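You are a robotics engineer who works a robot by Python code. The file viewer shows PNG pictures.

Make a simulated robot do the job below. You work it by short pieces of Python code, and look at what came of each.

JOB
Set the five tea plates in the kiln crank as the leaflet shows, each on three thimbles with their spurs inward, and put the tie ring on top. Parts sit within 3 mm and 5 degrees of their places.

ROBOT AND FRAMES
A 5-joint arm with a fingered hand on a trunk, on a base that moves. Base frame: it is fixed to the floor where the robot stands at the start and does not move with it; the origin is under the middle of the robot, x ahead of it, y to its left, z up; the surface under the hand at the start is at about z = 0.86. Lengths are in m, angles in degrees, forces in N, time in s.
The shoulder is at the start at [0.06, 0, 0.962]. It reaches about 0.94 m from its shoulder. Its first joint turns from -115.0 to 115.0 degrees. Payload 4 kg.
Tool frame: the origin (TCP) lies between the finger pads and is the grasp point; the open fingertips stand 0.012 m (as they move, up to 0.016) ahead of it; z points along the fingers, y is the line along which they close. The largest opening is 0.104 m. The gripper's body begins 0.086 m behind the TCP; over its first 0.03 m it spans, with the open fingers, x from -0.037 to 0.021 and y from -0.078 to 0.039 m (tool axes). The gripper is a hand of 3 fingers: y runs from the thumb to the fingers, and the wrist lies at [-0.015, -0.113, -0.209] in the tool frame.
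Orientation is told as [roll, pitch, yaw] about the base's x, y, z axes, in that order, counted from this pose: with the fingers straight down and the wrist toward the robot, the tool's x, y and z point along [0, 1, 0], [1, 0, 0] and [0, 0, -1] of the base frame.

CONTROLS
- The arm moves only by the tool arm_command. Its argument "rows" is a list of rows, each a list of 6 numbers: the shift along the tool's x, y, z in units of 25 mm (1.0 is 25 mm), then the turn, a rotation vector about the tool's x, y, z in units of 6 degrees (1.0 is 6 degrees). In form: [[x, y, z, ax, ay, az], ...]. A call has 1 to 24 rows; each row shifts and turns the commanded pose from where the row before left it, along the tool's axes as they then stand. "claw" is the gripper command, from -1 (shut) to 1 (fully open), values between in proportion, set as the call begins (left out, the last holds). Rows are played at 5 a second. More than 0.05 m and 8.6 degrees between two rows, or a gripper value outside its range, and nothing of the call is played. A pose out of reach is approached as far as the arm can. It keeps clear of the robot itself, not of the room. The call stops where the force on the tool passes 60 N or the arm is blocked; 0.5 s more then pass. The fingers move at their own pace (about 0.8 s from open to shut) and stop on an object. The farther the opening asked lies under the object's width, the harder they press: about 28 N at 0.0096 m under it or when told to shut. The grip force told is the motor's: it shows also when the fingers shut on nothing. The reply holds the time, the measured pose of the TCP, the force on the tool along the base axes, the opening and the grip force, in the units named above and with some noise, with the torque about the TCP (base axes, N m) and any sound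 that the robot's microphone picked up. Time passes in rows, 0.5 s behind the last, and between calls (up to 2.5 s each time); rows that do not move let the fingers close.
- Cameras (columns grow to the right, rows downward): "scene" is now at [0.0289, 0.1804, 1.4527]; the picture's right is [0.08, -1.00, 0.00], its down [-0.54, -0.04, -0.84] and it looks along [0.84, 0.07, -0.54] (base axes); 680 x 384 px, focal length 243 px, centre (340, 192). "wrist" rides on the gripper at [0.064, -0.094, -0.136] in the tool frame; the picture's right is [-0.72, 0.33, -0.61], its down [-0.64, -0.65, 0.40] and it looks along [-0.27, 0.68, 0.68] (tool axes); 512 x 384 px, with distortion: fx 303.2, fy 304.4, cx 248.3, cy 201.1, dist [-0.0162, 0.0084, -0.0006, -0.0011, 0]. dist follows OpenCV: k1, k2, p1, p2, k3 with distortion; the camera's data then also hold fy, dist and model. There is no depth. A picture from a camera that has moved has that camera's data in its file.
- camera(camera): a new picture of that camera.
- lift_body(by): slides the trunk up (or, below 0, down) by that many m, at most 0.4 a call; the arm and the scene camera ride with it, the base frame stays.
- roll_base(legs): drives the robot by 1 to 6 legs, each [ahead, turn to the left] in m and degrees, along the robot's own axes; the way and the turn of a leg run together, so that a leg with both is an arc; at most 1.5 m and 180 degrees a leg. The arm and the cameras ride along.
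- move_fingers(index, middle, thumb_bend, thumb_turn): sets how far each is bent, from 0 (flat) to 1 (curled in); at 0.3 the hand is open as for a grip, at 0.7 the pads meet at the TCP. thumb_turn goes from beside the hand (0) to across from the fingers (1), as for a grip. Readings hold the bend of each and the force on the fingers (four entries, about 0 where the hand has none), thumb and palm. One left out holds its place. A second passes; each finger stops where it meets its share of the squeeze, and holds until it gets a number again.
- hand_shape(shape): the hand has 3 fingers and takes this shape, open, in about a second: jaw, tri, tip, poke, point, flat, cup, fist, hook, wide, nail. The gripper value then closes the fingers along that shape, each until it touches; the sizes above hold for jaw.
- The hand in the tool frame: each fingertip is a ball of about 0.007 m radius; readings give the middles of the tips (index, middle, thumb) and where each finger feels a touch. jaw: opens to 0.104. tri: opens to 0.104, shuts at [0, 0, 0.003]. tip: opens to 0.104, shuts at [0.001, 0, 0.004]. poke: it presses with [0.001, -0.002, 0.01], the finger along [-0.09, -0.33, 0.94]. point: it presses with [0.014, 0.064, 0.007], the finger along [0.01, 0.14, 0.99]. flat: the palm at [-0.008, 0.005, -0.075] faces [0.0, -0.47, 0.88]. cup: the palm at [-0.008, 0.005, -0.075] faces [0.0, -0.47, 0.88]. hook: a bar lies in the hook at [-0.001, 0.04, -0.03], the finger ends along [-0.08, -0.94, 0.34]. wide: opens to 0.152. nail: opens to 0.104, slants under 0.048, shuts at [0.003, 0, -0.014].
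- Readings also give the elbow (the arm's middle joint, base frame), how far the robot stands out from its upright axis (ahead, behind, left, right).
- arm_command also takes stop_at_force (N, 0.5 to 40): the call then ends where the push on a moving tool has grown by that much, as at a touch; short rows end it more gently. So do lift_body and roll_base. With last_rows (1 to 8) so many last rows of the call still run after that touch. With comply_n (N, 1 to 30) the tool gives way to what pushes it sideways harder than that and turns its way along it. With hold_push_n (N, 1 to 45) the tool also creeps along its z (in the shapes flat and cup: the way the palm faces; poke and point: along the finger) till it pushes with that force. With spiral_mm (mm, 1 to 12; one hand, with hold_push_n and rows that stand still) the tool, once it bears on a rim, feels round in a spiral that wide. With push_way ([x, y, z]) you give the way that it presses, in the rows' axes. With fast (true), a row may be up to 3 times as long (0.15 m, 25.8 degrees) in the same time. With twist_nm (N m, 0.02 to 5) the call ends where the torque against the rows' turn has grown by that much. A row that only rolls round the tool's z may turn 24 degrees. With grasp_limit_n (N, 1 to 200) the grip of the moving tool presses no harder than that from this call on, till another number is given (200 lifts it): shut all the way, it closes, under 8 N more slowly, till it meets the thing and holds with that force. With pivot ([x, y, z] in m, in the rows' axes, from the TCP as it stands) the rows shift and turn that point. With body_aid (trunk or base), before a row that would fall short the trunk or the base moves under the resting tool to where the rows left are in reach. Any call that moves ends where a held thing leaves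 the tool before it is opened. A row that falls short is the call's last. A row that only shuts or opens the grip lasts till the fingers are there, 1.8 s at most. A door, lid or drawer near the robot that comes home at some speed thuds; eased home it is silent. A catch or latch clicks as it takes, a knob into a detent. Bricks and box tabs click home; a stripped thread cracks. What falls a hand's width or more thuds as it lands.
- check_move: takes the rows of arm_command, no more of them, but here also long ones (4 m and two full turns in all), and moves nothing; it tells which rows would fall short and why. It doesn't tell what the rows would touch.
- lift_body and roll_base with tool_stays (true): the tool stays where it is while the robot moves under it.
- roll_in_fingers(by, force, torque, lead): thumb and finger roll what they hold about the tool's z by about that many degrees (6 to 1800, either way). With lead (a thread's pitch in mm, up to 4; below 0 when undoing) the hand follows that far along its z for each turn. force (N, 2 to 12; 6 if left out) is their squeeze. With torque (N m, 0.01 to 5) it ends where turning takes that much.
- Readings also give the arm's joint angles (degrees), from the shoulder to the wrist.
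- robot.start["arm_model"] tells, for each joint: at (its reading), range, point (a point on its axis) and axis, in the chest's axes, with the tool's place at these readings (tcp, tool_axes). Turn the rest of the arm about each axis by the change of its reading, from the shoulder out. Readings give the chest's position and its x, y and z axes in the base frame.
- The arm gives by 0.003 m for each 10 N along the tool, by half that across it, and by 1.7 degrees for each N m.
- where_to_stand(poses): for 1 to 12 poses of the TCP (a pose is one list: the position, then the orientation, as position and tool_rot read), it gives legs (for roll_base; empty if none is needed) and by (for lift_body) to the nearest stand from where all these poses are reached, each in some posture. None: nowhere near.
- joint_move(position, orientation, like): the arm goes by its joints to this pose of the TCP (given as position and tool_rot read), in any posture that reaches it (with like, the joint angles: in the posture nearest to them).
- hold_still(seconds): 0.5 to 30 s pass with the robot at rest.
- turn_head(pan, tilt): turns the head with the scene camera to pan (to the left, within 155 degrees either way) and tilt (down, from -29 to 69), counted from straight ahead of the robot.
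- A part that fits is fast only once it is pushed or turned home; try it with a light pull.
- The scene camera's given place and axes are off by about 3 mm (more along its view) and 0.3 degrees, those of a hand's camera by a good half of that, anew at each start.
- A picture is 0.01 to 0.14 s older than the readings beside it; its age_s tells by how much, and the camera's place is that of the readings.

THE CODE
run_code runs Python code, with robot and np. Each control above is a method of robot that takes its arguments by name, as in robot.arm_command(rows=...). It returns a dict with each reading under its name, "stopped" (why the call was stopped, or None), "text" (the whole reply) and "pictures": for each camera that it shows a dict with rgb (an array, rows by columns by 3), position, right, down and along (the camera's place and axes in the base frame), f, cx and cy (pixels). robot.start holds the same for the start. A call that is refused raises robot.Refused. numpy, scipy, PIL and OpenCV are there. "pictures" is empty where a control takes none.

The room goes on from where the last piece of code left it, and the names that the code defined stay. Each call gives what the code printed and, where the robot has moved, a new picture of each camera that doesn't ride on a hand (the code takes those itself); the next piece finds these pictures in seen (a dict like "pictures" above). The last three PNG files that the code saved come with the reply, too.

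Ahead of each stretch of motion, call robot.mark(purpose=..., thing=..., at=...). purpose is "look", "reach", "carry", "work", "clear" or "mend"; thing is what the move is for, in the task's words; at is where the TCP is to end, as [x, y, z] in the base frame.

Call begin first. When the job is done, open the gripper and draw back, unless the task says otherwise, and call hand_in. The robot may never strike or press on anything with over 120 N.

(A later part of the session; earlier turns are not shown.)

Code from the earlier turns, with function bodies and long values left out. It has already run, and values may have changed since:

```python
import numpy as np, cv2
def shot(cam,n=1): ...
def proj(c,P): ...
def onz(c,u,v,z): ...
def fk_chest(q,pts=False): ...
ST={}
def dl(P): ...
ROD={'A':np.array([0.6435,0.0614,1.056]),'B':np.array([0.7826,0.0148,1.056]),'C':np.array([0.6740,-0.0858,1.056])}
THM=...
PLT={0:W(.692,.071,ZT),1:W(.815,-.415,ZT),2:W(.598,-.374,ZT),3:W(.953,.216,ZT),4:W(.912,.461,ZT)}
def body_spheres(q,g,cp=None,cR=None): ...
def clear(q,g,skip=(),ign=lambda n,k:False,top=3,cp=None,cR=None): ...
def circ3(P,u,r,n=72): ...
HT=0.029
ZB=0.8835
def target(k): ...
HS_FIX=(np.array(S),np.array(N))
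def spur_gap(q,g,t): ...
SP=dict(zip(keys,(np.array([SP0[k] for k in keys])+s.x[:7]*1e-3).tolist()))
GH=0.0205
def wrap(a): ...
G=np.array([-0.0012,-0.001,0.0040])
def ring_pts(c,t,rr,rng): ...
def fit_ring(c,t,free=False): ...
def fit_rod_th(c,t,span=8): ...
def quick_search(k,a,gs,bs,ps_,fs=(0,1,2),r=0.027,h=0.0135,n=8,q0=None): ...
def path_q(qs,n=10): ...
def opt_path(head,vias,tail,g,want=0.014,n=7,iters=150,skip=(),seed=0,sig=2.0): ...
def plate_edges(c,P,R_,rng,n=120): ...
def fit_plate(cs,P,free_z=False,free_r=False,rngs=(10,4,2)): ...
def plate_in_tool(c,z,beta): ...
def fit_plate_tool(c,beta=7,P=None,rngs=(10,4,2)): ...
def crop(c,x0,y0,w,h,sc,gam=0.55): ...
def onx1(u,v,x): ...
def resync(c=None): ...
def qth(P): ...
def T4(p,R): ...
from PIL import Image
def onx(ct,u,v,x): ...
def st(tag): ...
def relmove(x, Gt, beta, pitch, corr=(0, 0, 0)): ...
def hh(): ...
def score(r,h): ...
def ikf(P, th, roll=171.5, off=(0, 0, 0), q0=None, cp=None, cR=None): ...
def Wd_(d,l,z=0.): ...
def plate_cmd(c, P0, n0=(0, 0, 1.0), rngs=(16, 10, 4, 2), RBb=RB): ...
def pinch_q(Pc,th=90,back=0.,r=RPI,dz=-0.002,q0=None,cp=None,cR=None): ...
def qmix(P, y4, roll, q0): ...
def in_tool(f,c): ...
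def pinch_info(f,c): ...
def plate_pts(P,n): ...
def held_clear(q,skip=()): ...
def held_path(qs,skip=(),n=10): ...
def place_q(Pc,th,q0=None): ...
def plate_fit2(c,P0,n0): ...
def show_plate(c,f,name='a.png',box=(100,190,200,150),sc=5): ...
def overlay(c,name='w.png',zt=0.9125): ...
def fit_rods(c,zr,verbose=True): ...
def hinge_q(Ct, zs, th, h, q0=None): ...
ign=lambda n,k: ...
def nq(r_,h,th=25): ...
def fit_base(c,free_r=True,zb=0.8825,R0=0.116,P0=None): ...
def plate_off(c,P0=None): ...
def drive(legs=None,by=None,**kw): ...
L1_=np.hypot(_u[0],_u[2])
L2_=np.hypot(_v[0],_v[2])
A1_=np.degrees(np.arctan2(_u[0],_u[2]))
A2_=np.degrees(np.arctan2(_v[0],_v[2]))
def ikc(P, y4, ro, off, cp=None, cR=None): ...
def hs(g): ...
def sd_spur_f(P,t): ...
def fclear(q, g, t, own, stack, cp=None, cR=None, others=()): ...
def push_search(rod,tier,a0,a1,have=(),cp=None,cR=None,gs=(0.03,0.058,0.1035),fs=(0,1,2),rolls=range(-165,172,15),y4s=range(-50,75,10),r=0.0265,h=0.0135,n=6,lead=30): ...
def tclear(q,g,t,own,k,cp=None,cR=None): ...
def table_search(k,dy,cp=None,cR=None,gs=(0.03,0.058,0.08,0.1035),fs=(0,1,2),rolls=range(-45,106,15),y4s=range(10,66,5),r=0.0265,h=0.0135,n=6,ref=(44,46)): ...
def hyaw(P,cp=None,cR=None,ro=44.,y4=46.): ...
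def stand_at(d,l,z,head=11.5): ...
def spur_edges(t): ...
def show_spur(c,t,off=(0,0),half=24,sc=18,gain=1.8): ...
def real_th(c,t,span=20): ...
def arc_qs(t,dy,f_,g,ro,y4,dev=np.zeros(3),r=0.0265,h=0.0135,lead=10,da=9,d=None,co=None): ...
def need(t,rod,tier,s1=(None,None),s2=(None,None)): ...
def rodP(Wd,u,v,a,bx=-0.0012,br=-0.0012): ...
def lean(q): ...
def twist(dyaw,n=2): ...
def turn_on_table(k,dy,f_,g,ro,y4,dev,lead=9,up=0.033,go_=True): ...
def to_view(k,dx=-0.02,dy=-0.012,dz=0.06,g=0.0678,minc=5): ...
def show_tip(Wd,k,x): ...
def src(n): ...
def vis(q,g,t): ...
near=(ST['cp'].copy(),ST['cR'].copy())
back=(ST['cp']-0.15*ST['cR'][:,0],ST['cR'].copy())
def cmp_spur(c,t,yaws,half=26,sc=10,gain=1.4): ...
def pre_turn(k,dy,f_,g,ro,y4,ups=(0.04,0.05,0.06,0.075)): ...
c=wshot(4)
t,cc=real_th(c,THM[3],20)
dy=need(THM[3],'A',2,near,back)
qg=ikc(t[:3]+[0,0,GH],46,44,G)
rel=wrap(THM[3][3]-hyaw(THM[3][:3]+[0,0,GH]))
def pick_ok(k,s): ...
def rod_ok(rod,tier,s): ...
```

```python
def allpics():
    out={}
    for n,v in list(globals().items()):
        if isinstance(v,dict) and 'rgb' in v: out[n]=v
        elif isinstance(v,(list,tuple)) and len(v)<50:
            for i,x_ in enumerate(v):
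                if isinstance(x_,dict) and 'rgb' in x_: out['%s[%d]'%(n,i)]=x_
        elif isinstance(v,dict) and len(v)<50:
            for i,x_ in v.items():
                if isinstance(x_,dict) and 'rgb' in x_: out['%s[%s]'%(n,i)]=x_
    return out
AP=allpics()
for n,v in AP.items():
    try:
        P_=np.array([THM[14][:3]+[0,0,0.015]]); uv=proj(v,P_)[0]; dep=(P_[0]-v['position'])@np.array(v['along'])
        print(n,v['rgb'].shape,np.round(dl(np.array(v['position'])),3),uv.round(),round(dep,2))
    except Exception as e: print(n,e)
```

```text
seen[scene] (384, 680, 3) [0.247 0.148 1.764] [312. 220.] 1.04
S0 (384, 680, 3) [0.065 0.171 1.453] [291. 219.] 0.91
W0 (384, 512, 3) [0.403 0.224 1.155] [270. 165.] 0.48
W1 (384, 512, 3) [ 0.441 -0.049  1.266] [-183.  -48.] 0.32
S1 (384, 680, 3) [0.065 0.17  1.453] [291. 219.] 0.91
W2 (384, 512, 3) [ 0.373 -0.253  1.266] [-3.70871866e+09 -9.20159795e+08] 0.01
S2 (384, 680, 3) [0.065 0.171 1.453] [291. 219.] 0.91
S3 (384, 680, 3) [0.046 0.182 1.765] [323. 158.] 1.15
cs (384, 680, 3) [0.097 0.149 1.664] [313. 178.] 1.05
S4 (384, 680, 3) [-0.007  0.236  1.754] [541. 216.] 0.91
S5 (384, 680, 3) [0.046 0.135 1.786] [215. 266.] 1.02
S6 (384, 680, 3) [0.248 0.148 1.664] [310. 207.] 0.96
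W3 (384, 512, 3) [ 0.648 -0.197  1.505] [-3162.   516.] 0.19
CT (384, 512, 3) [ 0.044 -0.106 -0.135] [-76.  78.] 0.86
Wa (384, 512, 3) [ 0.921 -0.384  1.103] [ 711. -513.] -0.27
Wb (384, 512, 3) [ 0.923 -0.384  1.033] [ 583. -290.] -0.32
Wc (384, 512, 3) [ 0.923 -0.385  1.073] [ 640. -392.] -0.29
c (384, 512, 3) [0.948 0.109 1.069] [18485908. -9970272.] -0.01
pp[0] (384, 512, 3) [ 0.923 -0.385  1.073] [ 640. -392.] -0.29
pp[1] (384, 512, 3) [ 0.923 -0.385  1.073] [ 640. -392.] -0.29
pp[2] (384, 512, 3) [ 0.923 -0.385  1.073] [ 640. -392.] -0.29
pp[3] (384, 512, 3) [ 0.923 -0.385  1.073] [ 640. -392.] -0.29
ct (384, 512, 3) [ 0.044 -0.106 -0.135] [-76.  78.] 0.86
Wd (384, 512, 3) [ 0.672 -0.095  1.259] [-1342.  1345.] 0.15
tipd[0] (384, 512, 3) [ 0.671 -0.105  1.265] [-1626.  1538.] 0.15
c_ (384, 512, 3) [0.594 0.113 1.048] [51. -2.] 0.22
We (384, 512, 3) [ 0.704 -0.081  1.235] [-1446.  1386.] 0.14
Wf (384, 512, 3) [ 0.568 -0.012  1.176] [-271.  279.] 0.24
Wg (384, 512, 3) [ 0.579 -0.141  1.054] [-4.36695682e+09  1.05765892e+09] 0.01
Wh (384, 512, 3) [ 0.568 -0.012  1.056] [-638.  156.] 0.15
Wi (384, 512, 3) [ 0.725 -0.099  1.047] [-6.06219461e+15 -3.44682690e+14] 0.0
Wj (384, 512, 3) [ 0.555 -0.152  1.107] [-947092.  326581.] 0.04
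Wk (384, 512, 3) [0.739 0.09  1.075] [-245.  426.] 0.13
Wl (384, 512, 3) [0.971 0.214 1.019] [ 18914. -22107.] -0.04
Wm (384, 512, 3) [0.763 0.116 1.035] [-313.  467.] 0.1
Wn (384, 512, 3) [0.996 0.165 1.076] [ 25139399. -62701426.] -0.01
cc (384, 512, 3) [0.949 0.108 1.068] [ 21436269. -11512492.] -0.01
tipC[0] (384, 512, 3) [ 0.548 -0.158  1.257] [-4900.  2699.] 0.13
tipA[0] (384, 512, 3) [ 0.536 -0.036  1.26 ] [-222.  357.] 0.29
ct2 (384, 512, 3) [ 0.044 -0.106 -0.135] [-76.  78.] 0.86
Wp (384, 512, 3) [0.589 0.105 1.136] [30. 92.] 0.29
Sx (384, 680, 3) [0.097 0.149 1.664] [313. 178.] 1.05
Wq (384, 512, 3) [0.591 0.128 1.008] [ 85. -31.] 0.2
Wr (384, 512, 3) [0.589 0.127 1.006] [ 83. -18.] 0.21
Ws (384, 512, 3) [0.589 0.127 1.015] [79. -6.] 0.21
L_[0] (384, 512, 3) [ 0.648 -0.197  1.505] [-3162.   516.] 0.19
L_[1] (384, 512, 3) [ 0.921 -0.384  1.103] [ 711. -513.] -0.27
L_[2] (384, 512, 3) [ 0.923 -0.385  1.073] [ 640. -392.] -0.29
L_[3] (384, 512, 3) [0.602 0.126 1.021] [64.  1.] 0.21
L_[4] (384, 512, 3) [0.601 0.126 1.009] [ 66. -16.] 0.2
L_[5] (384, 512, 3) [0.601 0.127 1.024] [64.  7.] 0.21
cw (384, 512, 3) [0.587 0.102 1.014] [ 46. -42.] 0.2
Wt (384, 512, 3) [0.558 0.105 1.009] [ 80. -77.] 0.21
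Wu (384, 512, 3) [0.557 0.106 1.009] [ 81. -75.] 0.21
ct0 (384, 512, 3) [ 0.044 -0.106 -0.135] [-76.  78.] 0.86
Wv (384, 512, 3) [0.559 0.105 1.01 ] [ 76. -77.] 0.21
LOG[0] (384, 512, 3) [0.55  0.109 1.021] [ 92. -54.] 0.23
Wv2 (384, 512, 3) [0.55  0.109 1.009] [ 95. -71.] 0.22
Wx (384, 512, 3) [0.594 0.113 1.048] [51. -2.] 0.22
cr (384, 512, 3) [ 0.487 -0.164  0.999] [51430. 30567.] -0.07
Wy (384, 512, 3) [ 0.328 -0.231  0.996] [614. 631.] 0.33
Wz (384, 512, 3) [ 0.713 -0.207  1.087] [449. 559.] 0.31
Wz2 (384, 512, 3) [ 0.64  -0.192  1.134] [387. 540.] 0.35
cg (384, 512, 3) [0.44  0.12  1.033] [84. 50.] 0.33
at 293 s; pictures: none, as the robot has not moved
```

```python
def mark_im(v,sc=1.5):
    im=cv2.resize(v['rgb'],None,fx=sc,fy=sc,interpolation=cv2.INTER_CUBIC)
    P_=np.array([THM[14][:3]+[0,0,0.029]]); u_,v_=proj(v,P_)[0]
    if abs(u_)<2000 and abs(v_)<2000: cv2.circle(im,(int(u_*sc),int(v_*sc)),8,(255,0,0),1)
    return im
Image.fromarray(np.vstack([np.hstack([mark_im(AP[n]) for n in ('W0','Wp')]),np.hstack([mark_im(AP[n]) for n in ('cg','Wf')])])).save('a.png')
Image.fromarray(np.vstack([np.hstack([mark_im(AP[n]) for n in ('Wk','W1')]),np.hstack([mark_im(AP[n]) for n in ('Wm','W3')])])).save('b.png')
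S=shot('scene',4); Image.fromarray(crop(S,180,140,220,160,6,1.0)).save('c.png')
```

```text
at 293 s; pictures: a.png, b.png, c.png
```

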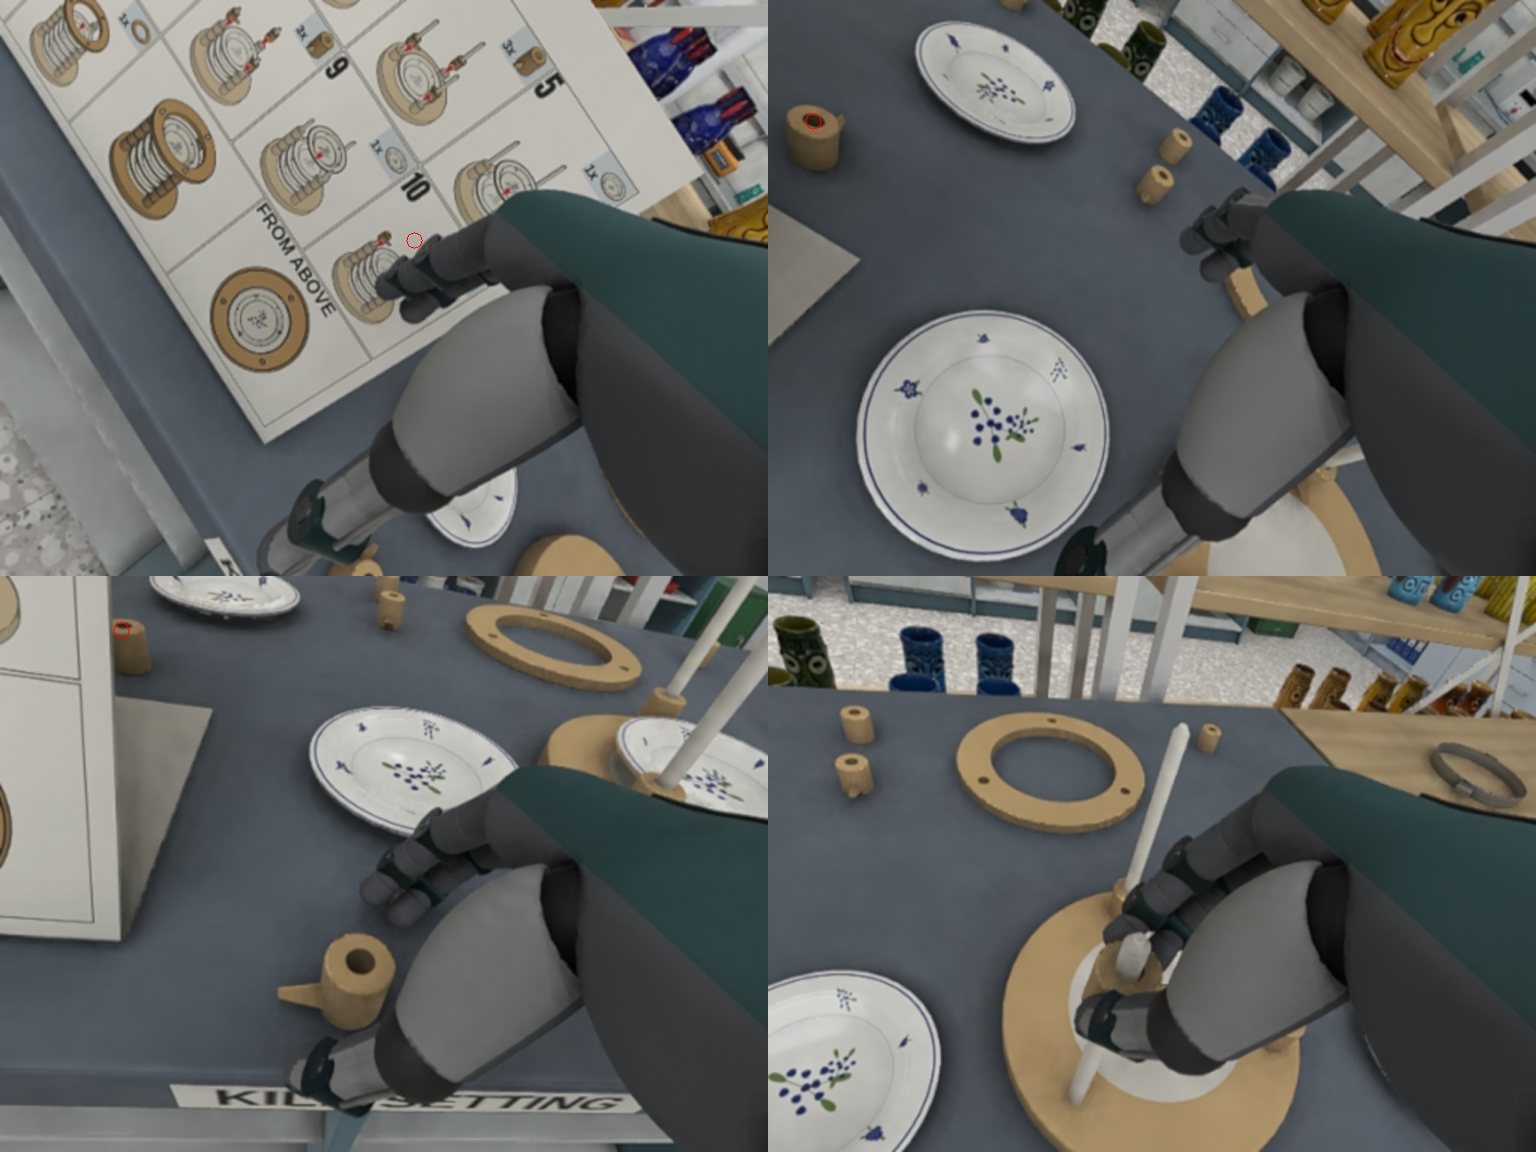

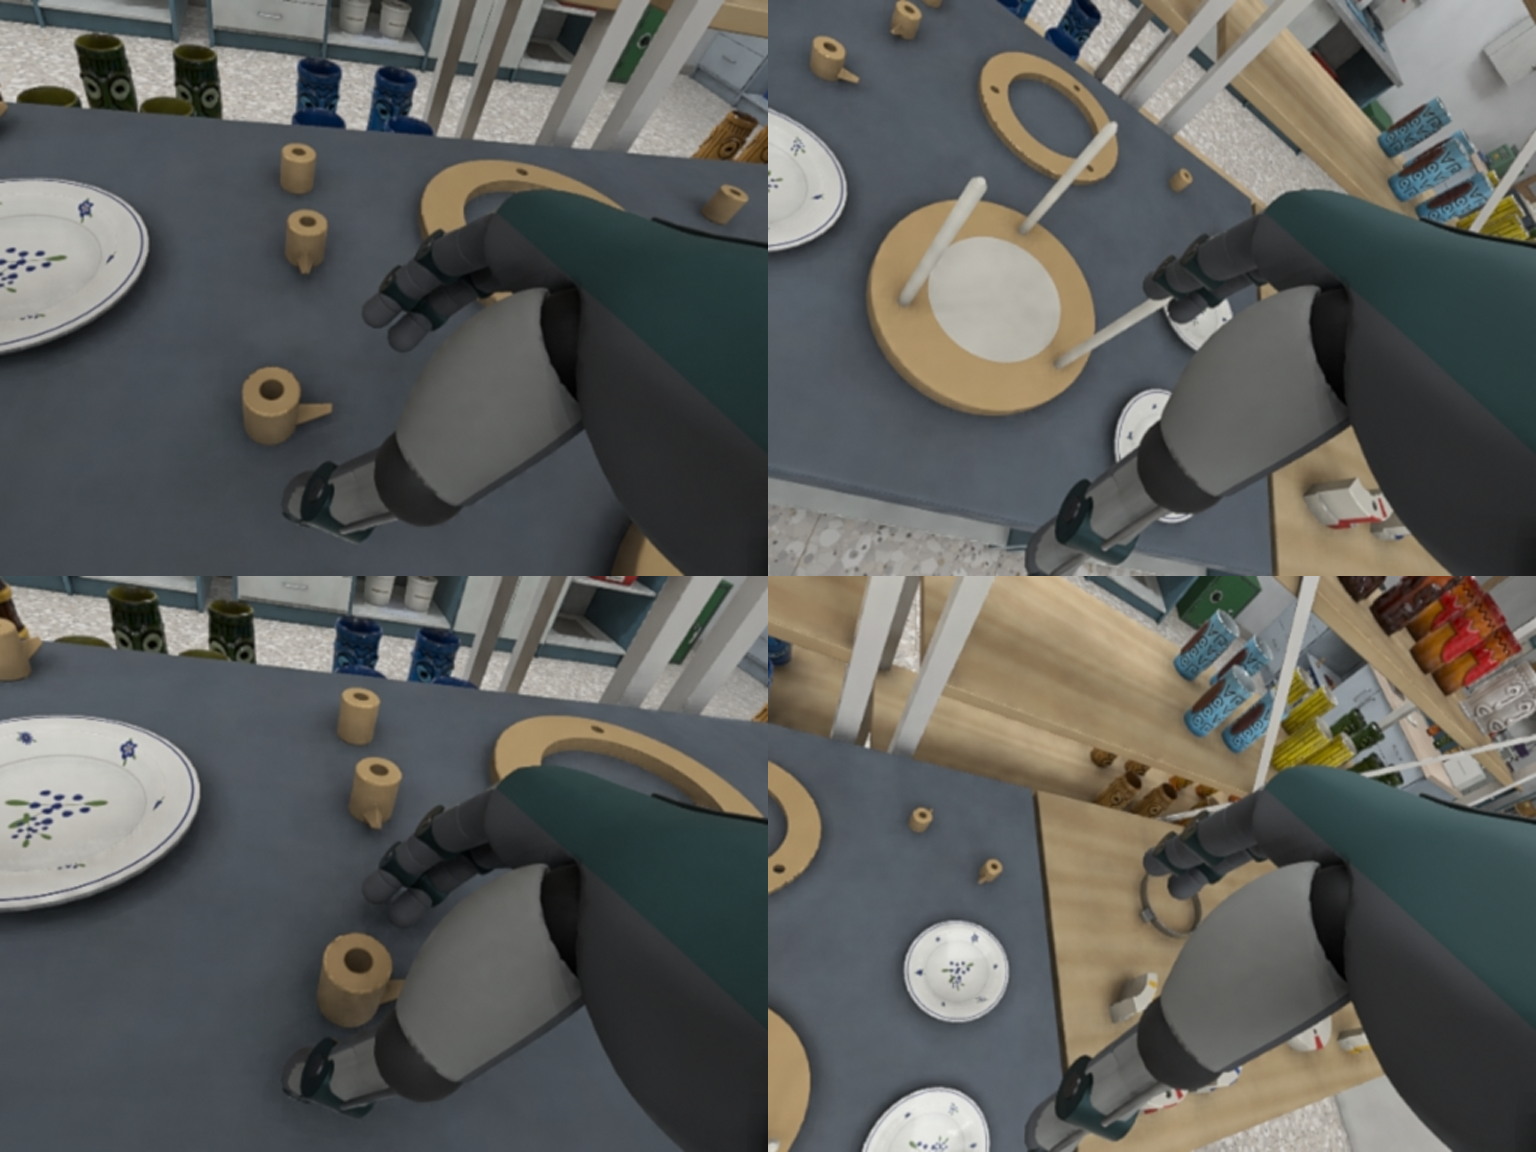

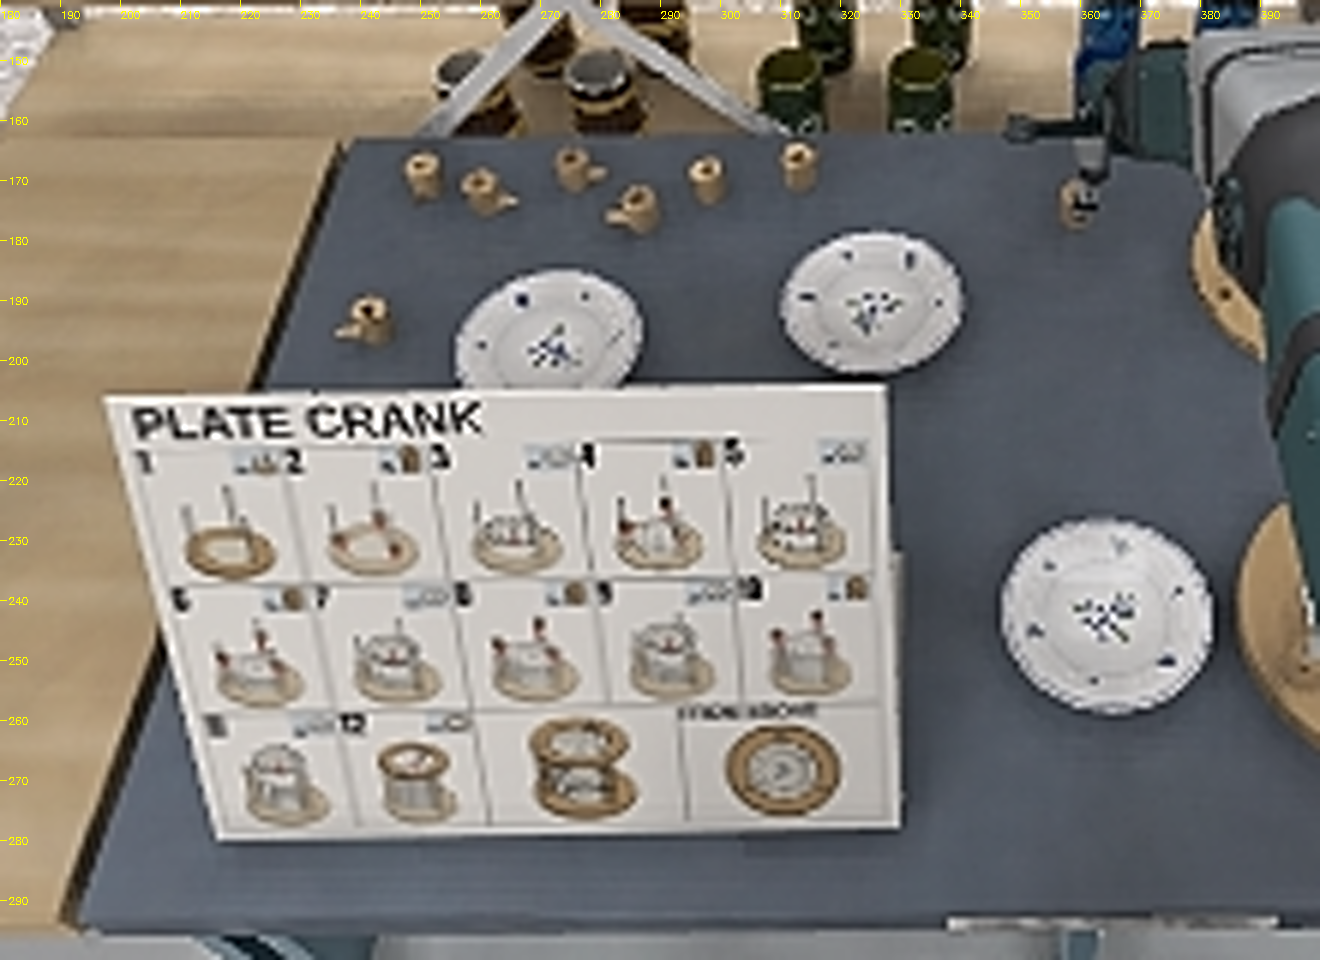

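```python
print('foot corner',dl(onz(AP['Wp'],(859-768)/1.5,259/1.5,0.862)),dl(onz(AP['cg'],212/1.5,(709-576)/1.5,0.862)),dl(onz(AP['cg'],122/1.5,(940-576)/1.5,0.86)))
def arm_overlay(S,q,box,sc=5):
    x0,y0,w,h=box; im=crop(S,x0,y0,w,h,sc,1.0); Sp,N=body_spheres(q,0.058); o=np.array(S['position'])
    for s_,n_ in zip(Sp,N):
        if n_ in('fore','upper','wrist','roll'):
            v=s_[:3]-o; v/=np.linalg.norm(v)
            for u_,v_ in proj(S,circ3(s_[:3],v,s_[3],60)): cv2.circle(im,(int((u_-x0+.5)*sc),int((v_-y0+.5)*sc)),1,{'fore':(255,0,0),'upper':(0,255,0)}.get(n_,(255,255,0)),-1)
    return im
Image.fromarray(arm_overlay(S,ST['q'],(340,130,170,200),6)).save('a.png')
p,R,J=fk_chest(ST['q'],True); print([np.round(dl(ST['cp']+ST['cR']@j),3) for j in J],L1_,L2_,A1_,A2_); print(HS_FIX)
print(robot.start['arm_model'])
```

```text
foot corner [0.744 0.196 0.862] [0.75  0.195 0.862] [0.554 0.193 0.86 ]
[array([ 0.29 , -0.024,  1.201]), array([ 0.29 , -0.024,  1.301]), array([0.629, 0.   , 1.339]), array([0.916, 0.021, 1.128]), array([0.961, 0.024, 1.075])] 0.3414020152573917 0.35655716096336953 6.284203116388083 -6.001141286427333
(array([[-0.022     ,  0.02      , -0.085     ,  0.015     ],
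       [-0.022     ,  0.        , -0.09      ,  0.015     ],
       [-0.022     , -0.02      , -0.1       ,  0.015     ],
       [-0.022     , -0.04      , -0.105     ,  0.015     ],
       [-0.022     , -0.06      , -0.115     ,  0.015     ],
       [-0.022     ,  0.        , -0.11      ,  0.015     ],
       [-0.022     , -0.02      , -0.12      ,  0.015     ],
       [-0.007     ,  0.02      , -0.085     ,  0.015     ],
       [-0.007     ,  0.        , -0.09      ,  0.015     ],
       [-0.007     , -0.02      , -0.1       ,  0.015     ],
       [-0.007     , -0.04      , -0.105     ,  0.015     ],
       [-0.007     , -0.06      , -0.115     ,  0.015     ],
       [-0.007     ,  0.        , -0.11      ,  0.015     ],
       [-0.007     , -0.02      , -0.12      ,  0.015     ],
       [ 0.008     ,  0.02      , -0.085     ,  0.015     ],
       [ 0.008     ,  0.        , -0.09      ,  0.015     ],
       [ 0.008     , -0.02      , -0.1       ,  0.015     ],
       [ 0.008     , -0.04      , -0.105     ,  0.015     ],
       [ 0.008     , -0.06      , -0.115     ,  0.015     ],
       [ 0.008     ,  0.        , -0.11      ,  0.015     ],
       [ 0.008     , -0.02      , -0.12      ,  0.015     ],
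       [ 0.018     , -0.059338  , -0.137326  ,  0.012     ],
       [ 0.01357884, -0.0461611 , -0.1472557 ,  0.012     ],
       [ 0.0015    , -0.03651494, -0.15452474,  0.012     ],
       [-0.015     , -0.0329842 , -0.1571854 ,  0.012     ],
       [-0.0315    , -0.03651494, -0.15452474,  0.012     ],
       [-0.04357884, -0.0461611 , -0.1472557 ,  0.012     ],
       [-0.048     , -0.059338  , -0.137326  ,  0.012     ],
       [-0.04357884, -0.0725149 , -0.1273963 ,  0.012     ],
       [-0.0315    , -0.08216106, -0.12012726,  0.012     ],
       [-0.015     , -0.0856918 , -0.1174666 ,  0.012     ],
       [ 0.0015    , -0.08216106, -0.12012726,  0.012     ],
       [ 0.01357884, -0.0725149 , -0.1273963 ,  0.012     ],
       [ 0.018     , -0.071374  , -0.153298  ,  0.012     ],
       [ 0.01357884, -0.0581971 , -0.1632277 ,  0.012     ],
       [ 0.0015    , -0.04855094, -0.17049674,  0.012     ],
       [-0.015     , -0.0450202 , -0.1731574 ,  0.012     ],
       [-0.0315    , -0.04855094, -0.17049674,  0.012     ],
       [-0.04357884, -0.0581971 , -0.1632277 ,  0.012     ],
       [-0.048     , -0.071374  , -0.153298  ,  0.012     ],
       [-0.04357884, -0.0845509 , -0.1433683 ,  0.012     ],
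       [-0.0315    , -0.09419706, -0.13609926,  0.012     ],
       [-0.015     , -0.0977278 , -0.1334386 ,  0.012     ],
       [ 0.0015    , -0.09419706, -0.13609926,  0.012     ],
       [ 0.01357884, -0.0845509 , -0.1433683 ,  0.012     ],
       [ 0.018     , -0.08341   , -0.16927   ,  0.012     ],
       [ 0.01357884, -0.0702331 , -0.1791997 ,  0.012     ],
       [ 0.0015    , -0.06058694, -0.18646874,  0.012     ],
       [-0.015     , -0.0570562 , -0.1891294 ,  0.012     ],
       [-0.0315    , -0.06058694, -0.18646874,  0.012     ],
       [-0.04357884, -0.0702331 , -0.1791997 ,  0.012     ],
       [-0.048     , -0.08341   , -0.16927   ,  0.012     ],
       [-0.04357884, -0.0965869 , -0.1593403 ,  0.012     ],
       [-0.0315    , -0.10623306, -0.15207126,  0.012     ],
       [-0.015     , -0.1097638 , -0.1494106 ,  0.012     ],
       [ 0.0015    , -0.10623306, -0.15207126,  0.012     ],
       [ 0.01357884, -0.0965869 , -0.1593403 ,  0.012     ],
       [ 0.018     , -0.095446  , -0.185242  ,  0.012     ],
       [ 0.01357884, -0.0822691 , -0.1951717 ,  0.012     ],
       [ 0.0015    , -0.07262294, -0.20244074,  0.012     ],
       [-0.015     , -0.0690922 , -0.2051014 ,  0.012     ],
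       [-0.0315    , -0.07262294, -0.20244074,  0.012     ],
       [-0.04357884, -0.0822691 , -0.1951717 ,  0.012     ],
       [-0.048     , -0.095446  , -0.185242  ,  0.012     ],
       [-0.04357884, -0.1086229 , -0.1753123 ,  0.012     ],
       [-0.0315    , -0.11826906, -0.16804326,  0.012     ],
       [-0.015     , -0.1217998 , -0.1653826 ,  0.012     ],
       [ 0.0015    , -0.11826906, -0.16804326,  0.012     ],
       [ 0.01357884, -0.1086229 , -0.1753123 ,  0.012     ],
       [-0.015     , -0.1135    , -0.2092    ,  0.056     ],
       [ 0.067     , -0.101     , -0.143     ,  0.018     ],
       [ 0.0566    , -0.0944    , -0.14      ,  0.008     ],
       [ 0.0462    , -0.0878    , -0.137     ,  0.008     ],
       [ 0.0358    , -0.0812    , -0.134     ,  0.008     ],
       [ 0.0254    , -0.0746    , -0.131     ,  0.008     ],
       [ 0.015     , -0.068     , -0.128     ,  0.008     ]]), array(['palm', 'palm', 'palm', 'palm', 'palm', 'palm', 'palm', 'palm',
       'palm', 'palm', 'palm', 'palm', 'palm', 'palm', 'palm', 'palm',
       'palm', 'palm', 'palm', 'palm', 'palm', 'roll', 'roll', 'roll',
       'roll', 'roll', 'roll', 'roll', 'roll', 'roll', 'roll', 'roll',
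       'roll', 'roll', 'roll', 'roll', 'roll', 'roll', 'roll', 'roll',
       'roll', 'roll', 'roll', 'roll', 'roll', 'roll', 'roll', 'roll',
       'roll', 'roll', 'roll', 'roll', 'roll', 'roll', 'roll', 'roll',
       'roll', 'roll', 'roll', 'roll', 'roll', 'roll', 'roll', 'roll',
       'roll', 'roll', 'roll', 'roll', 'roll', 'wrist', 'cam', 'bracket',
       'bracket', 'bracket', 'bracket', 'bracket'], dtype='<U7'))
{'at': [-35.31, 0.66, 0.0, 107.06, 0.0, 35.28, 0.76], 'range': [[-112.0, 112.0], [-18.0, 155.0], [0.0, 0.0], [2.0, 147.0], [0.0, 0.0], [-115.0, 115.0], [-172.0, 172.0]], 'point': [[0.06, -0.0001, -0.0999], [0.06, -0.0001, 0.0001], [0.061, 0.0005, 0.1019], [0.0937, 0.0237, 0.339], [0.1912, 0.0927, 0.34], [0.3786, 0.2255, 0.2666], [0.413, 0.2499, 0.2107]], 'axis': [[0.0, 0.0001, -1.0], [-0.578, 0.8161, 0.0001], [0.0, 0.0, 0.0], [-0.578, 0.8161, 0.0001], [0.0, 0.0, 0.0], [-0.578, 0.8161, 0.0001], [0.4911, 0.3479, -0.7986]], 'slides': [False, False, False, False, False, False, False], 'tcp': [0.4624, 0.3039, 0.0575], 'tool_axes': [[-0.5693, 0.8221, 0.0081], [0.8221, 0.5693, 0.0], [-0.0046, 0.0066, -1.0]]}
at 293 s; pictures: a.png
```

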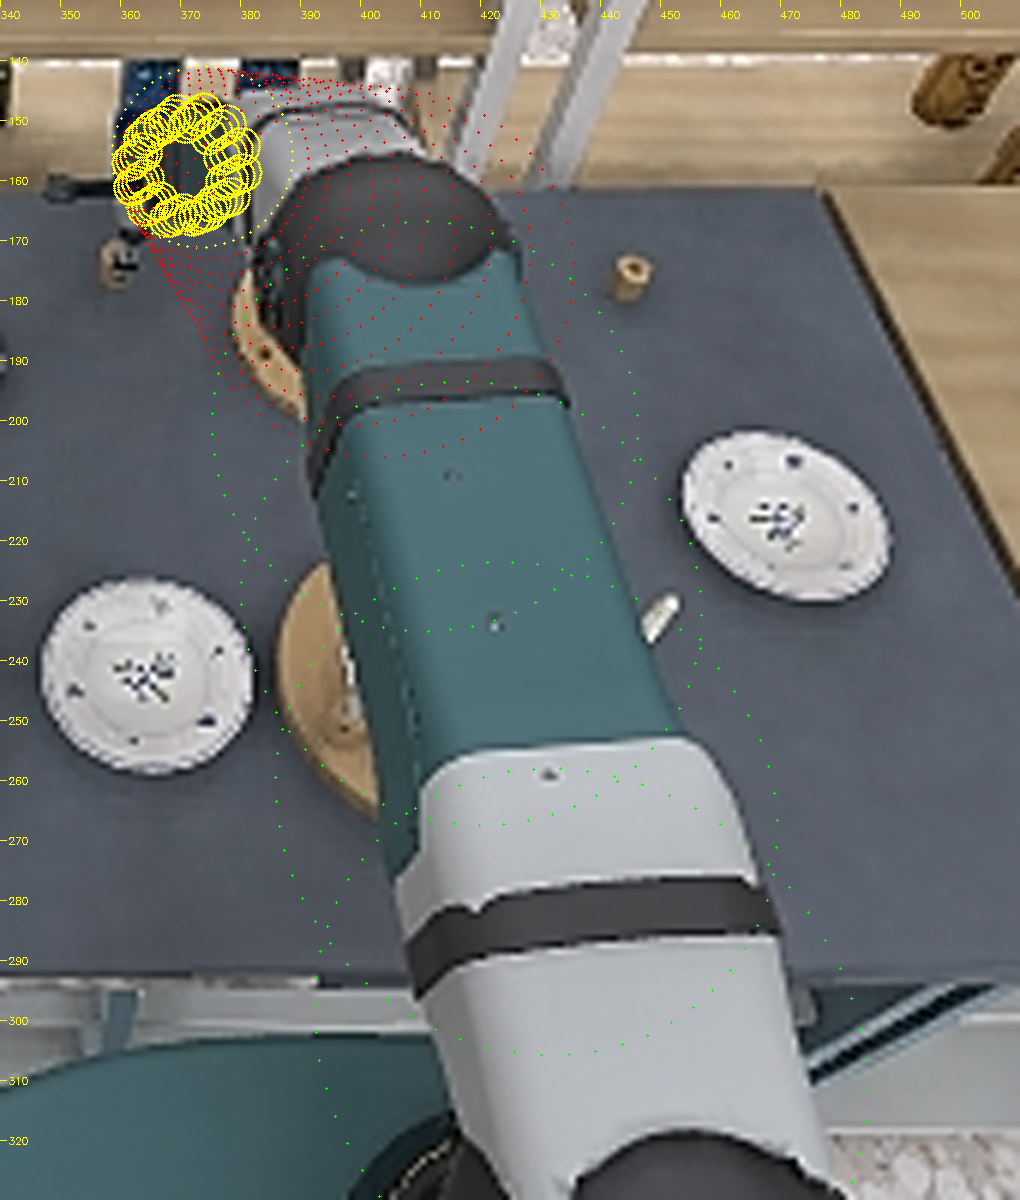

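```python
Image.fromarray(np.vstack([np.hstack([cv2.resize(AP[n]['rgb'],None,fx=1.4,fy=1.4) for n in pr]) for pr in (('S0','S2'),('S3','S4'),('S5','S6'))])).save('a.png')
print([ (n,[k for k in AP[n].keys() if k!='rgb']) for n in ('S0','S3','S6')]); print(robot.start['joint angles'],robot.start['chest position'])
```

```text
[('S0', ['position', 'right', 'down', 'along', 'f', 'cx', 'cy', 'age_s', 'tool']), ('S3', ['position', 'right', 'down', 'along', 'f', 'cx', 'cy', 'age_s']), ('S6', ['position', 'right', 'down', 'along', 'f', 'cx', 'cy', 'age_s'])]
[-35.3, 0.7, 0.0, 107.1, 0.0, 35.3, 0.8] [0.0001, 0.0007, 0.9618]
at 293 s; pictures: a.png
```

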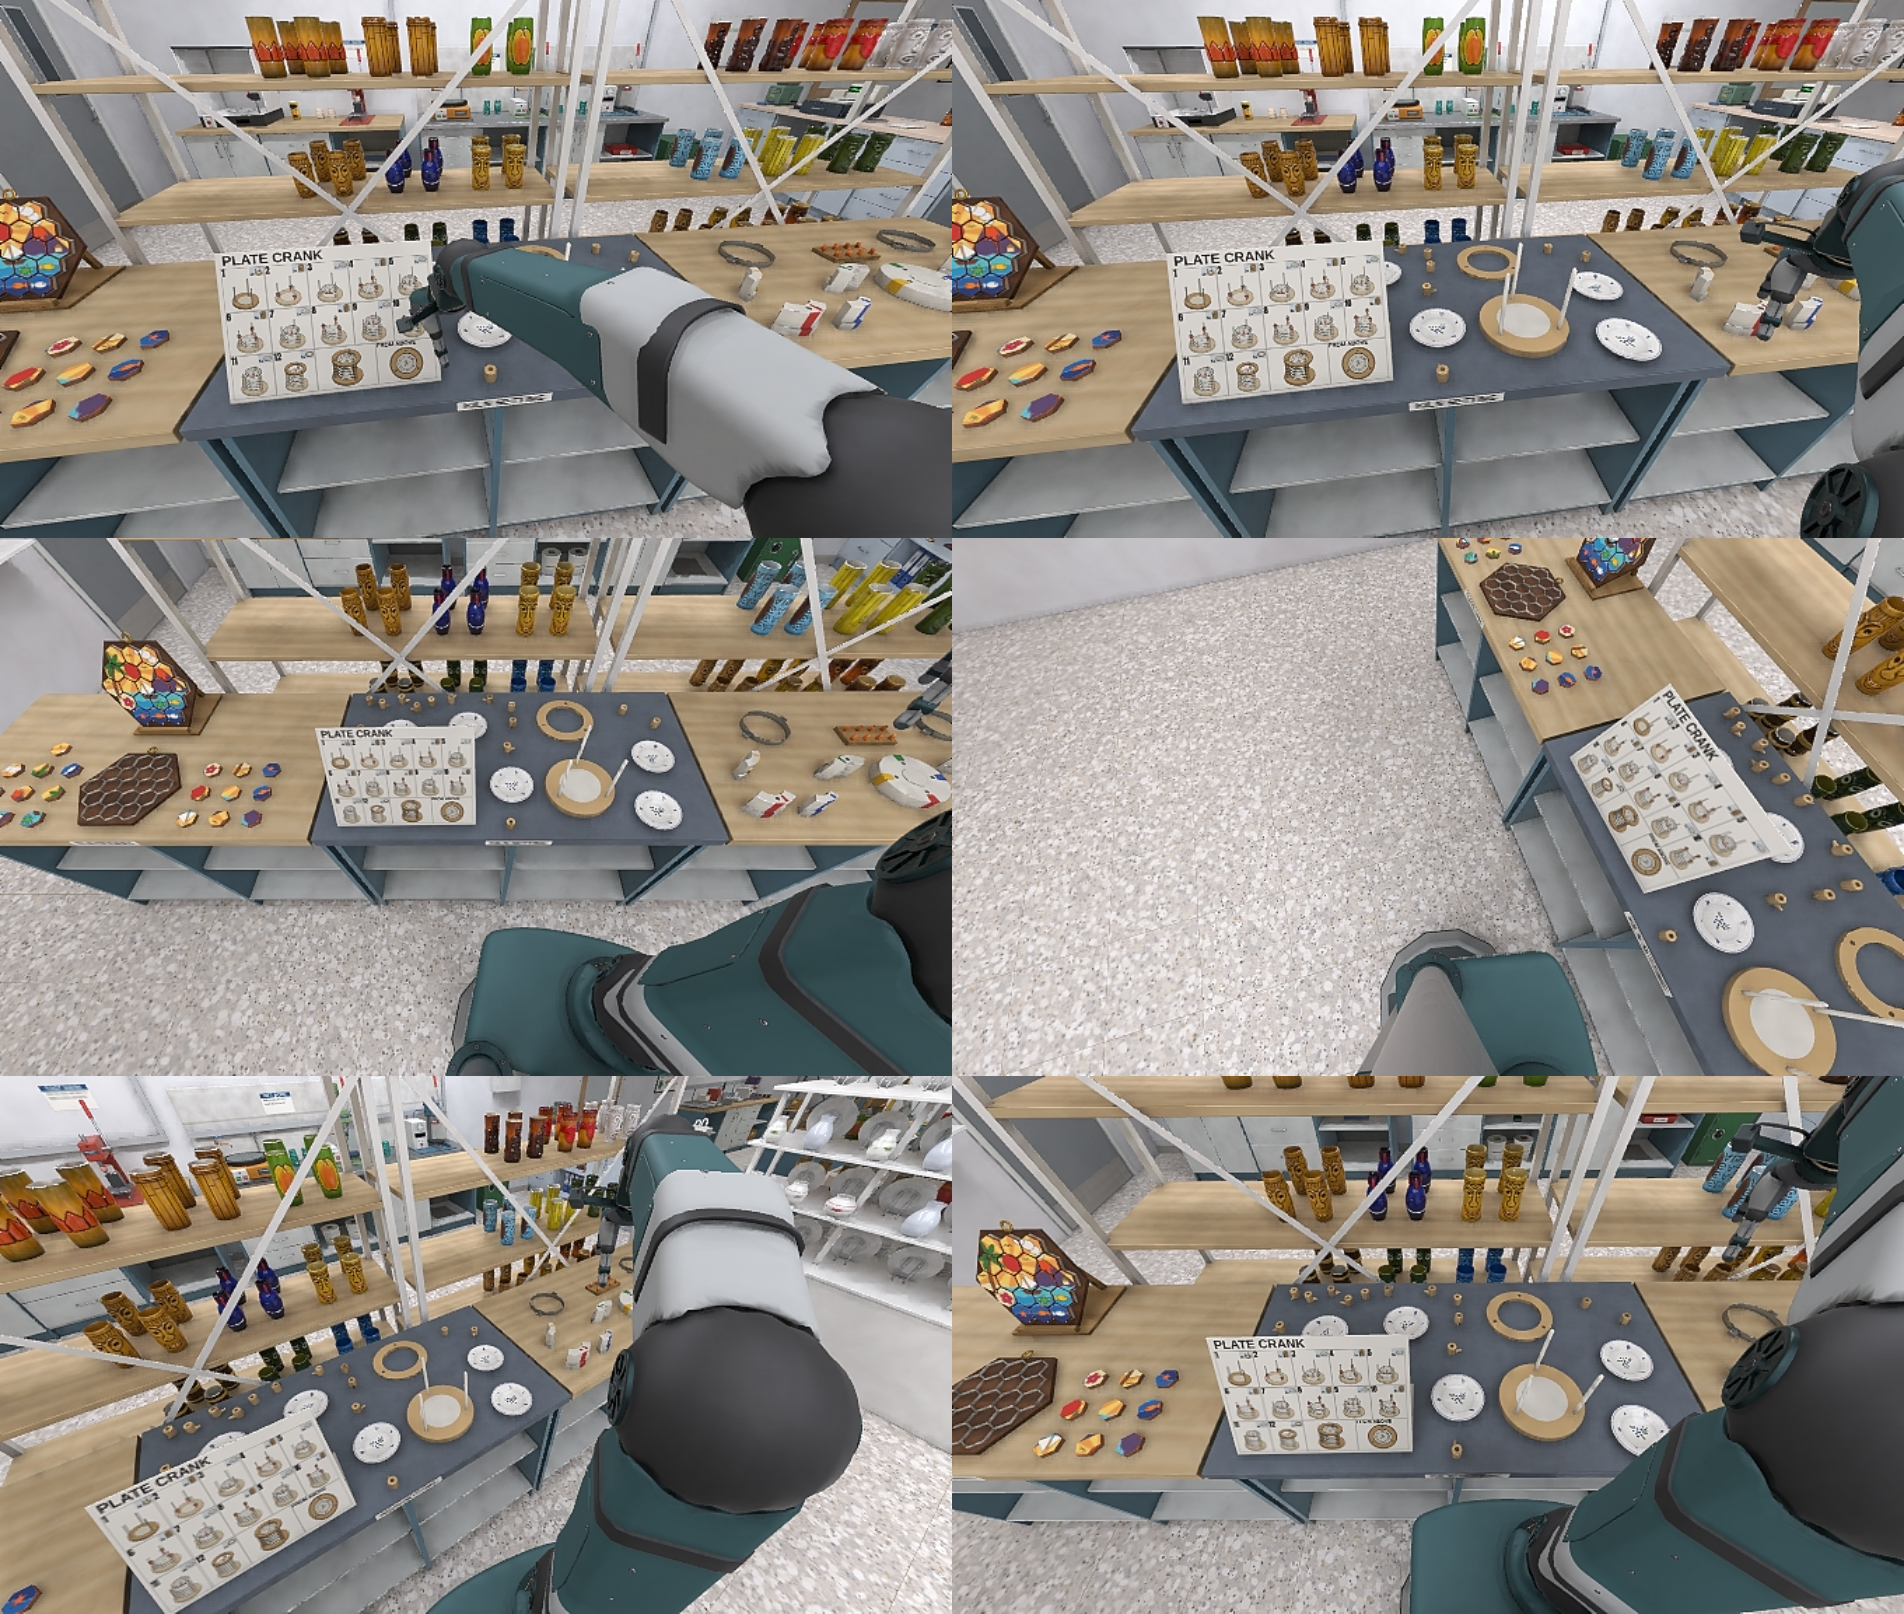

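```python
S0_=AP['S0']; q0_=np.array([-35.3,0.7,107.1,35.3,0.8]); cp0=np.array([0.0001,0.0007,0.9618])
p,R,J=fk_chest(q0_,True); J=[cp0+j for j in J]; az=np.radians(35.3); fw=np.array([np.cos(az),np.sin(az),0]); lf=np.array([-np.sin(az),np.cos(az),0])
ang=np.radians(107.8); ax=fw*np.sin(ang)+np.array([0,0,np.cos(ang)]); up=np.cross(ax,lf); print(up,(J[3]-J[2])@ax,(J[3]-J[2])@up)
x0,y0,w,h,sc=280,150,400,234,4
im=crop(S0_,x0,y0,w,h,sc,1.2)
for s in (0.04,0.09,0.14,0.2,0.26,0.31):
    C0=J[2]+0.037*up+s*ax
    for hw,dn,col in ((0.04,0.04,(255,0,0)),(0.04,0.06,(0,255,0)),(0.04,0.08,(255,255,0))):
        for u_,v_ in proj(S0_,np.array([C0+hw*lf-dn*up])): cv2.circle(im,(int((u_-x0+.5)*sc),int((v_-y0+.5)*sc)),4,col,-1)
    for u_,v_ in proj(S0_,np.array([C0+0.04*lf*a_+0.04*up for a_ in (-1,1)])): cv2.circle(im,(int((u_-x0+.5)*sc),int((v_-y0+.5)*sc)),4,(0,0,255),-1)
Image.fromarray(im).save('a.png')
```

```text
[0.24948943 0.17664836 0.95212939] 0.35460100765630137 0.03729792692304032
at 293 s; pictures: a.png
```

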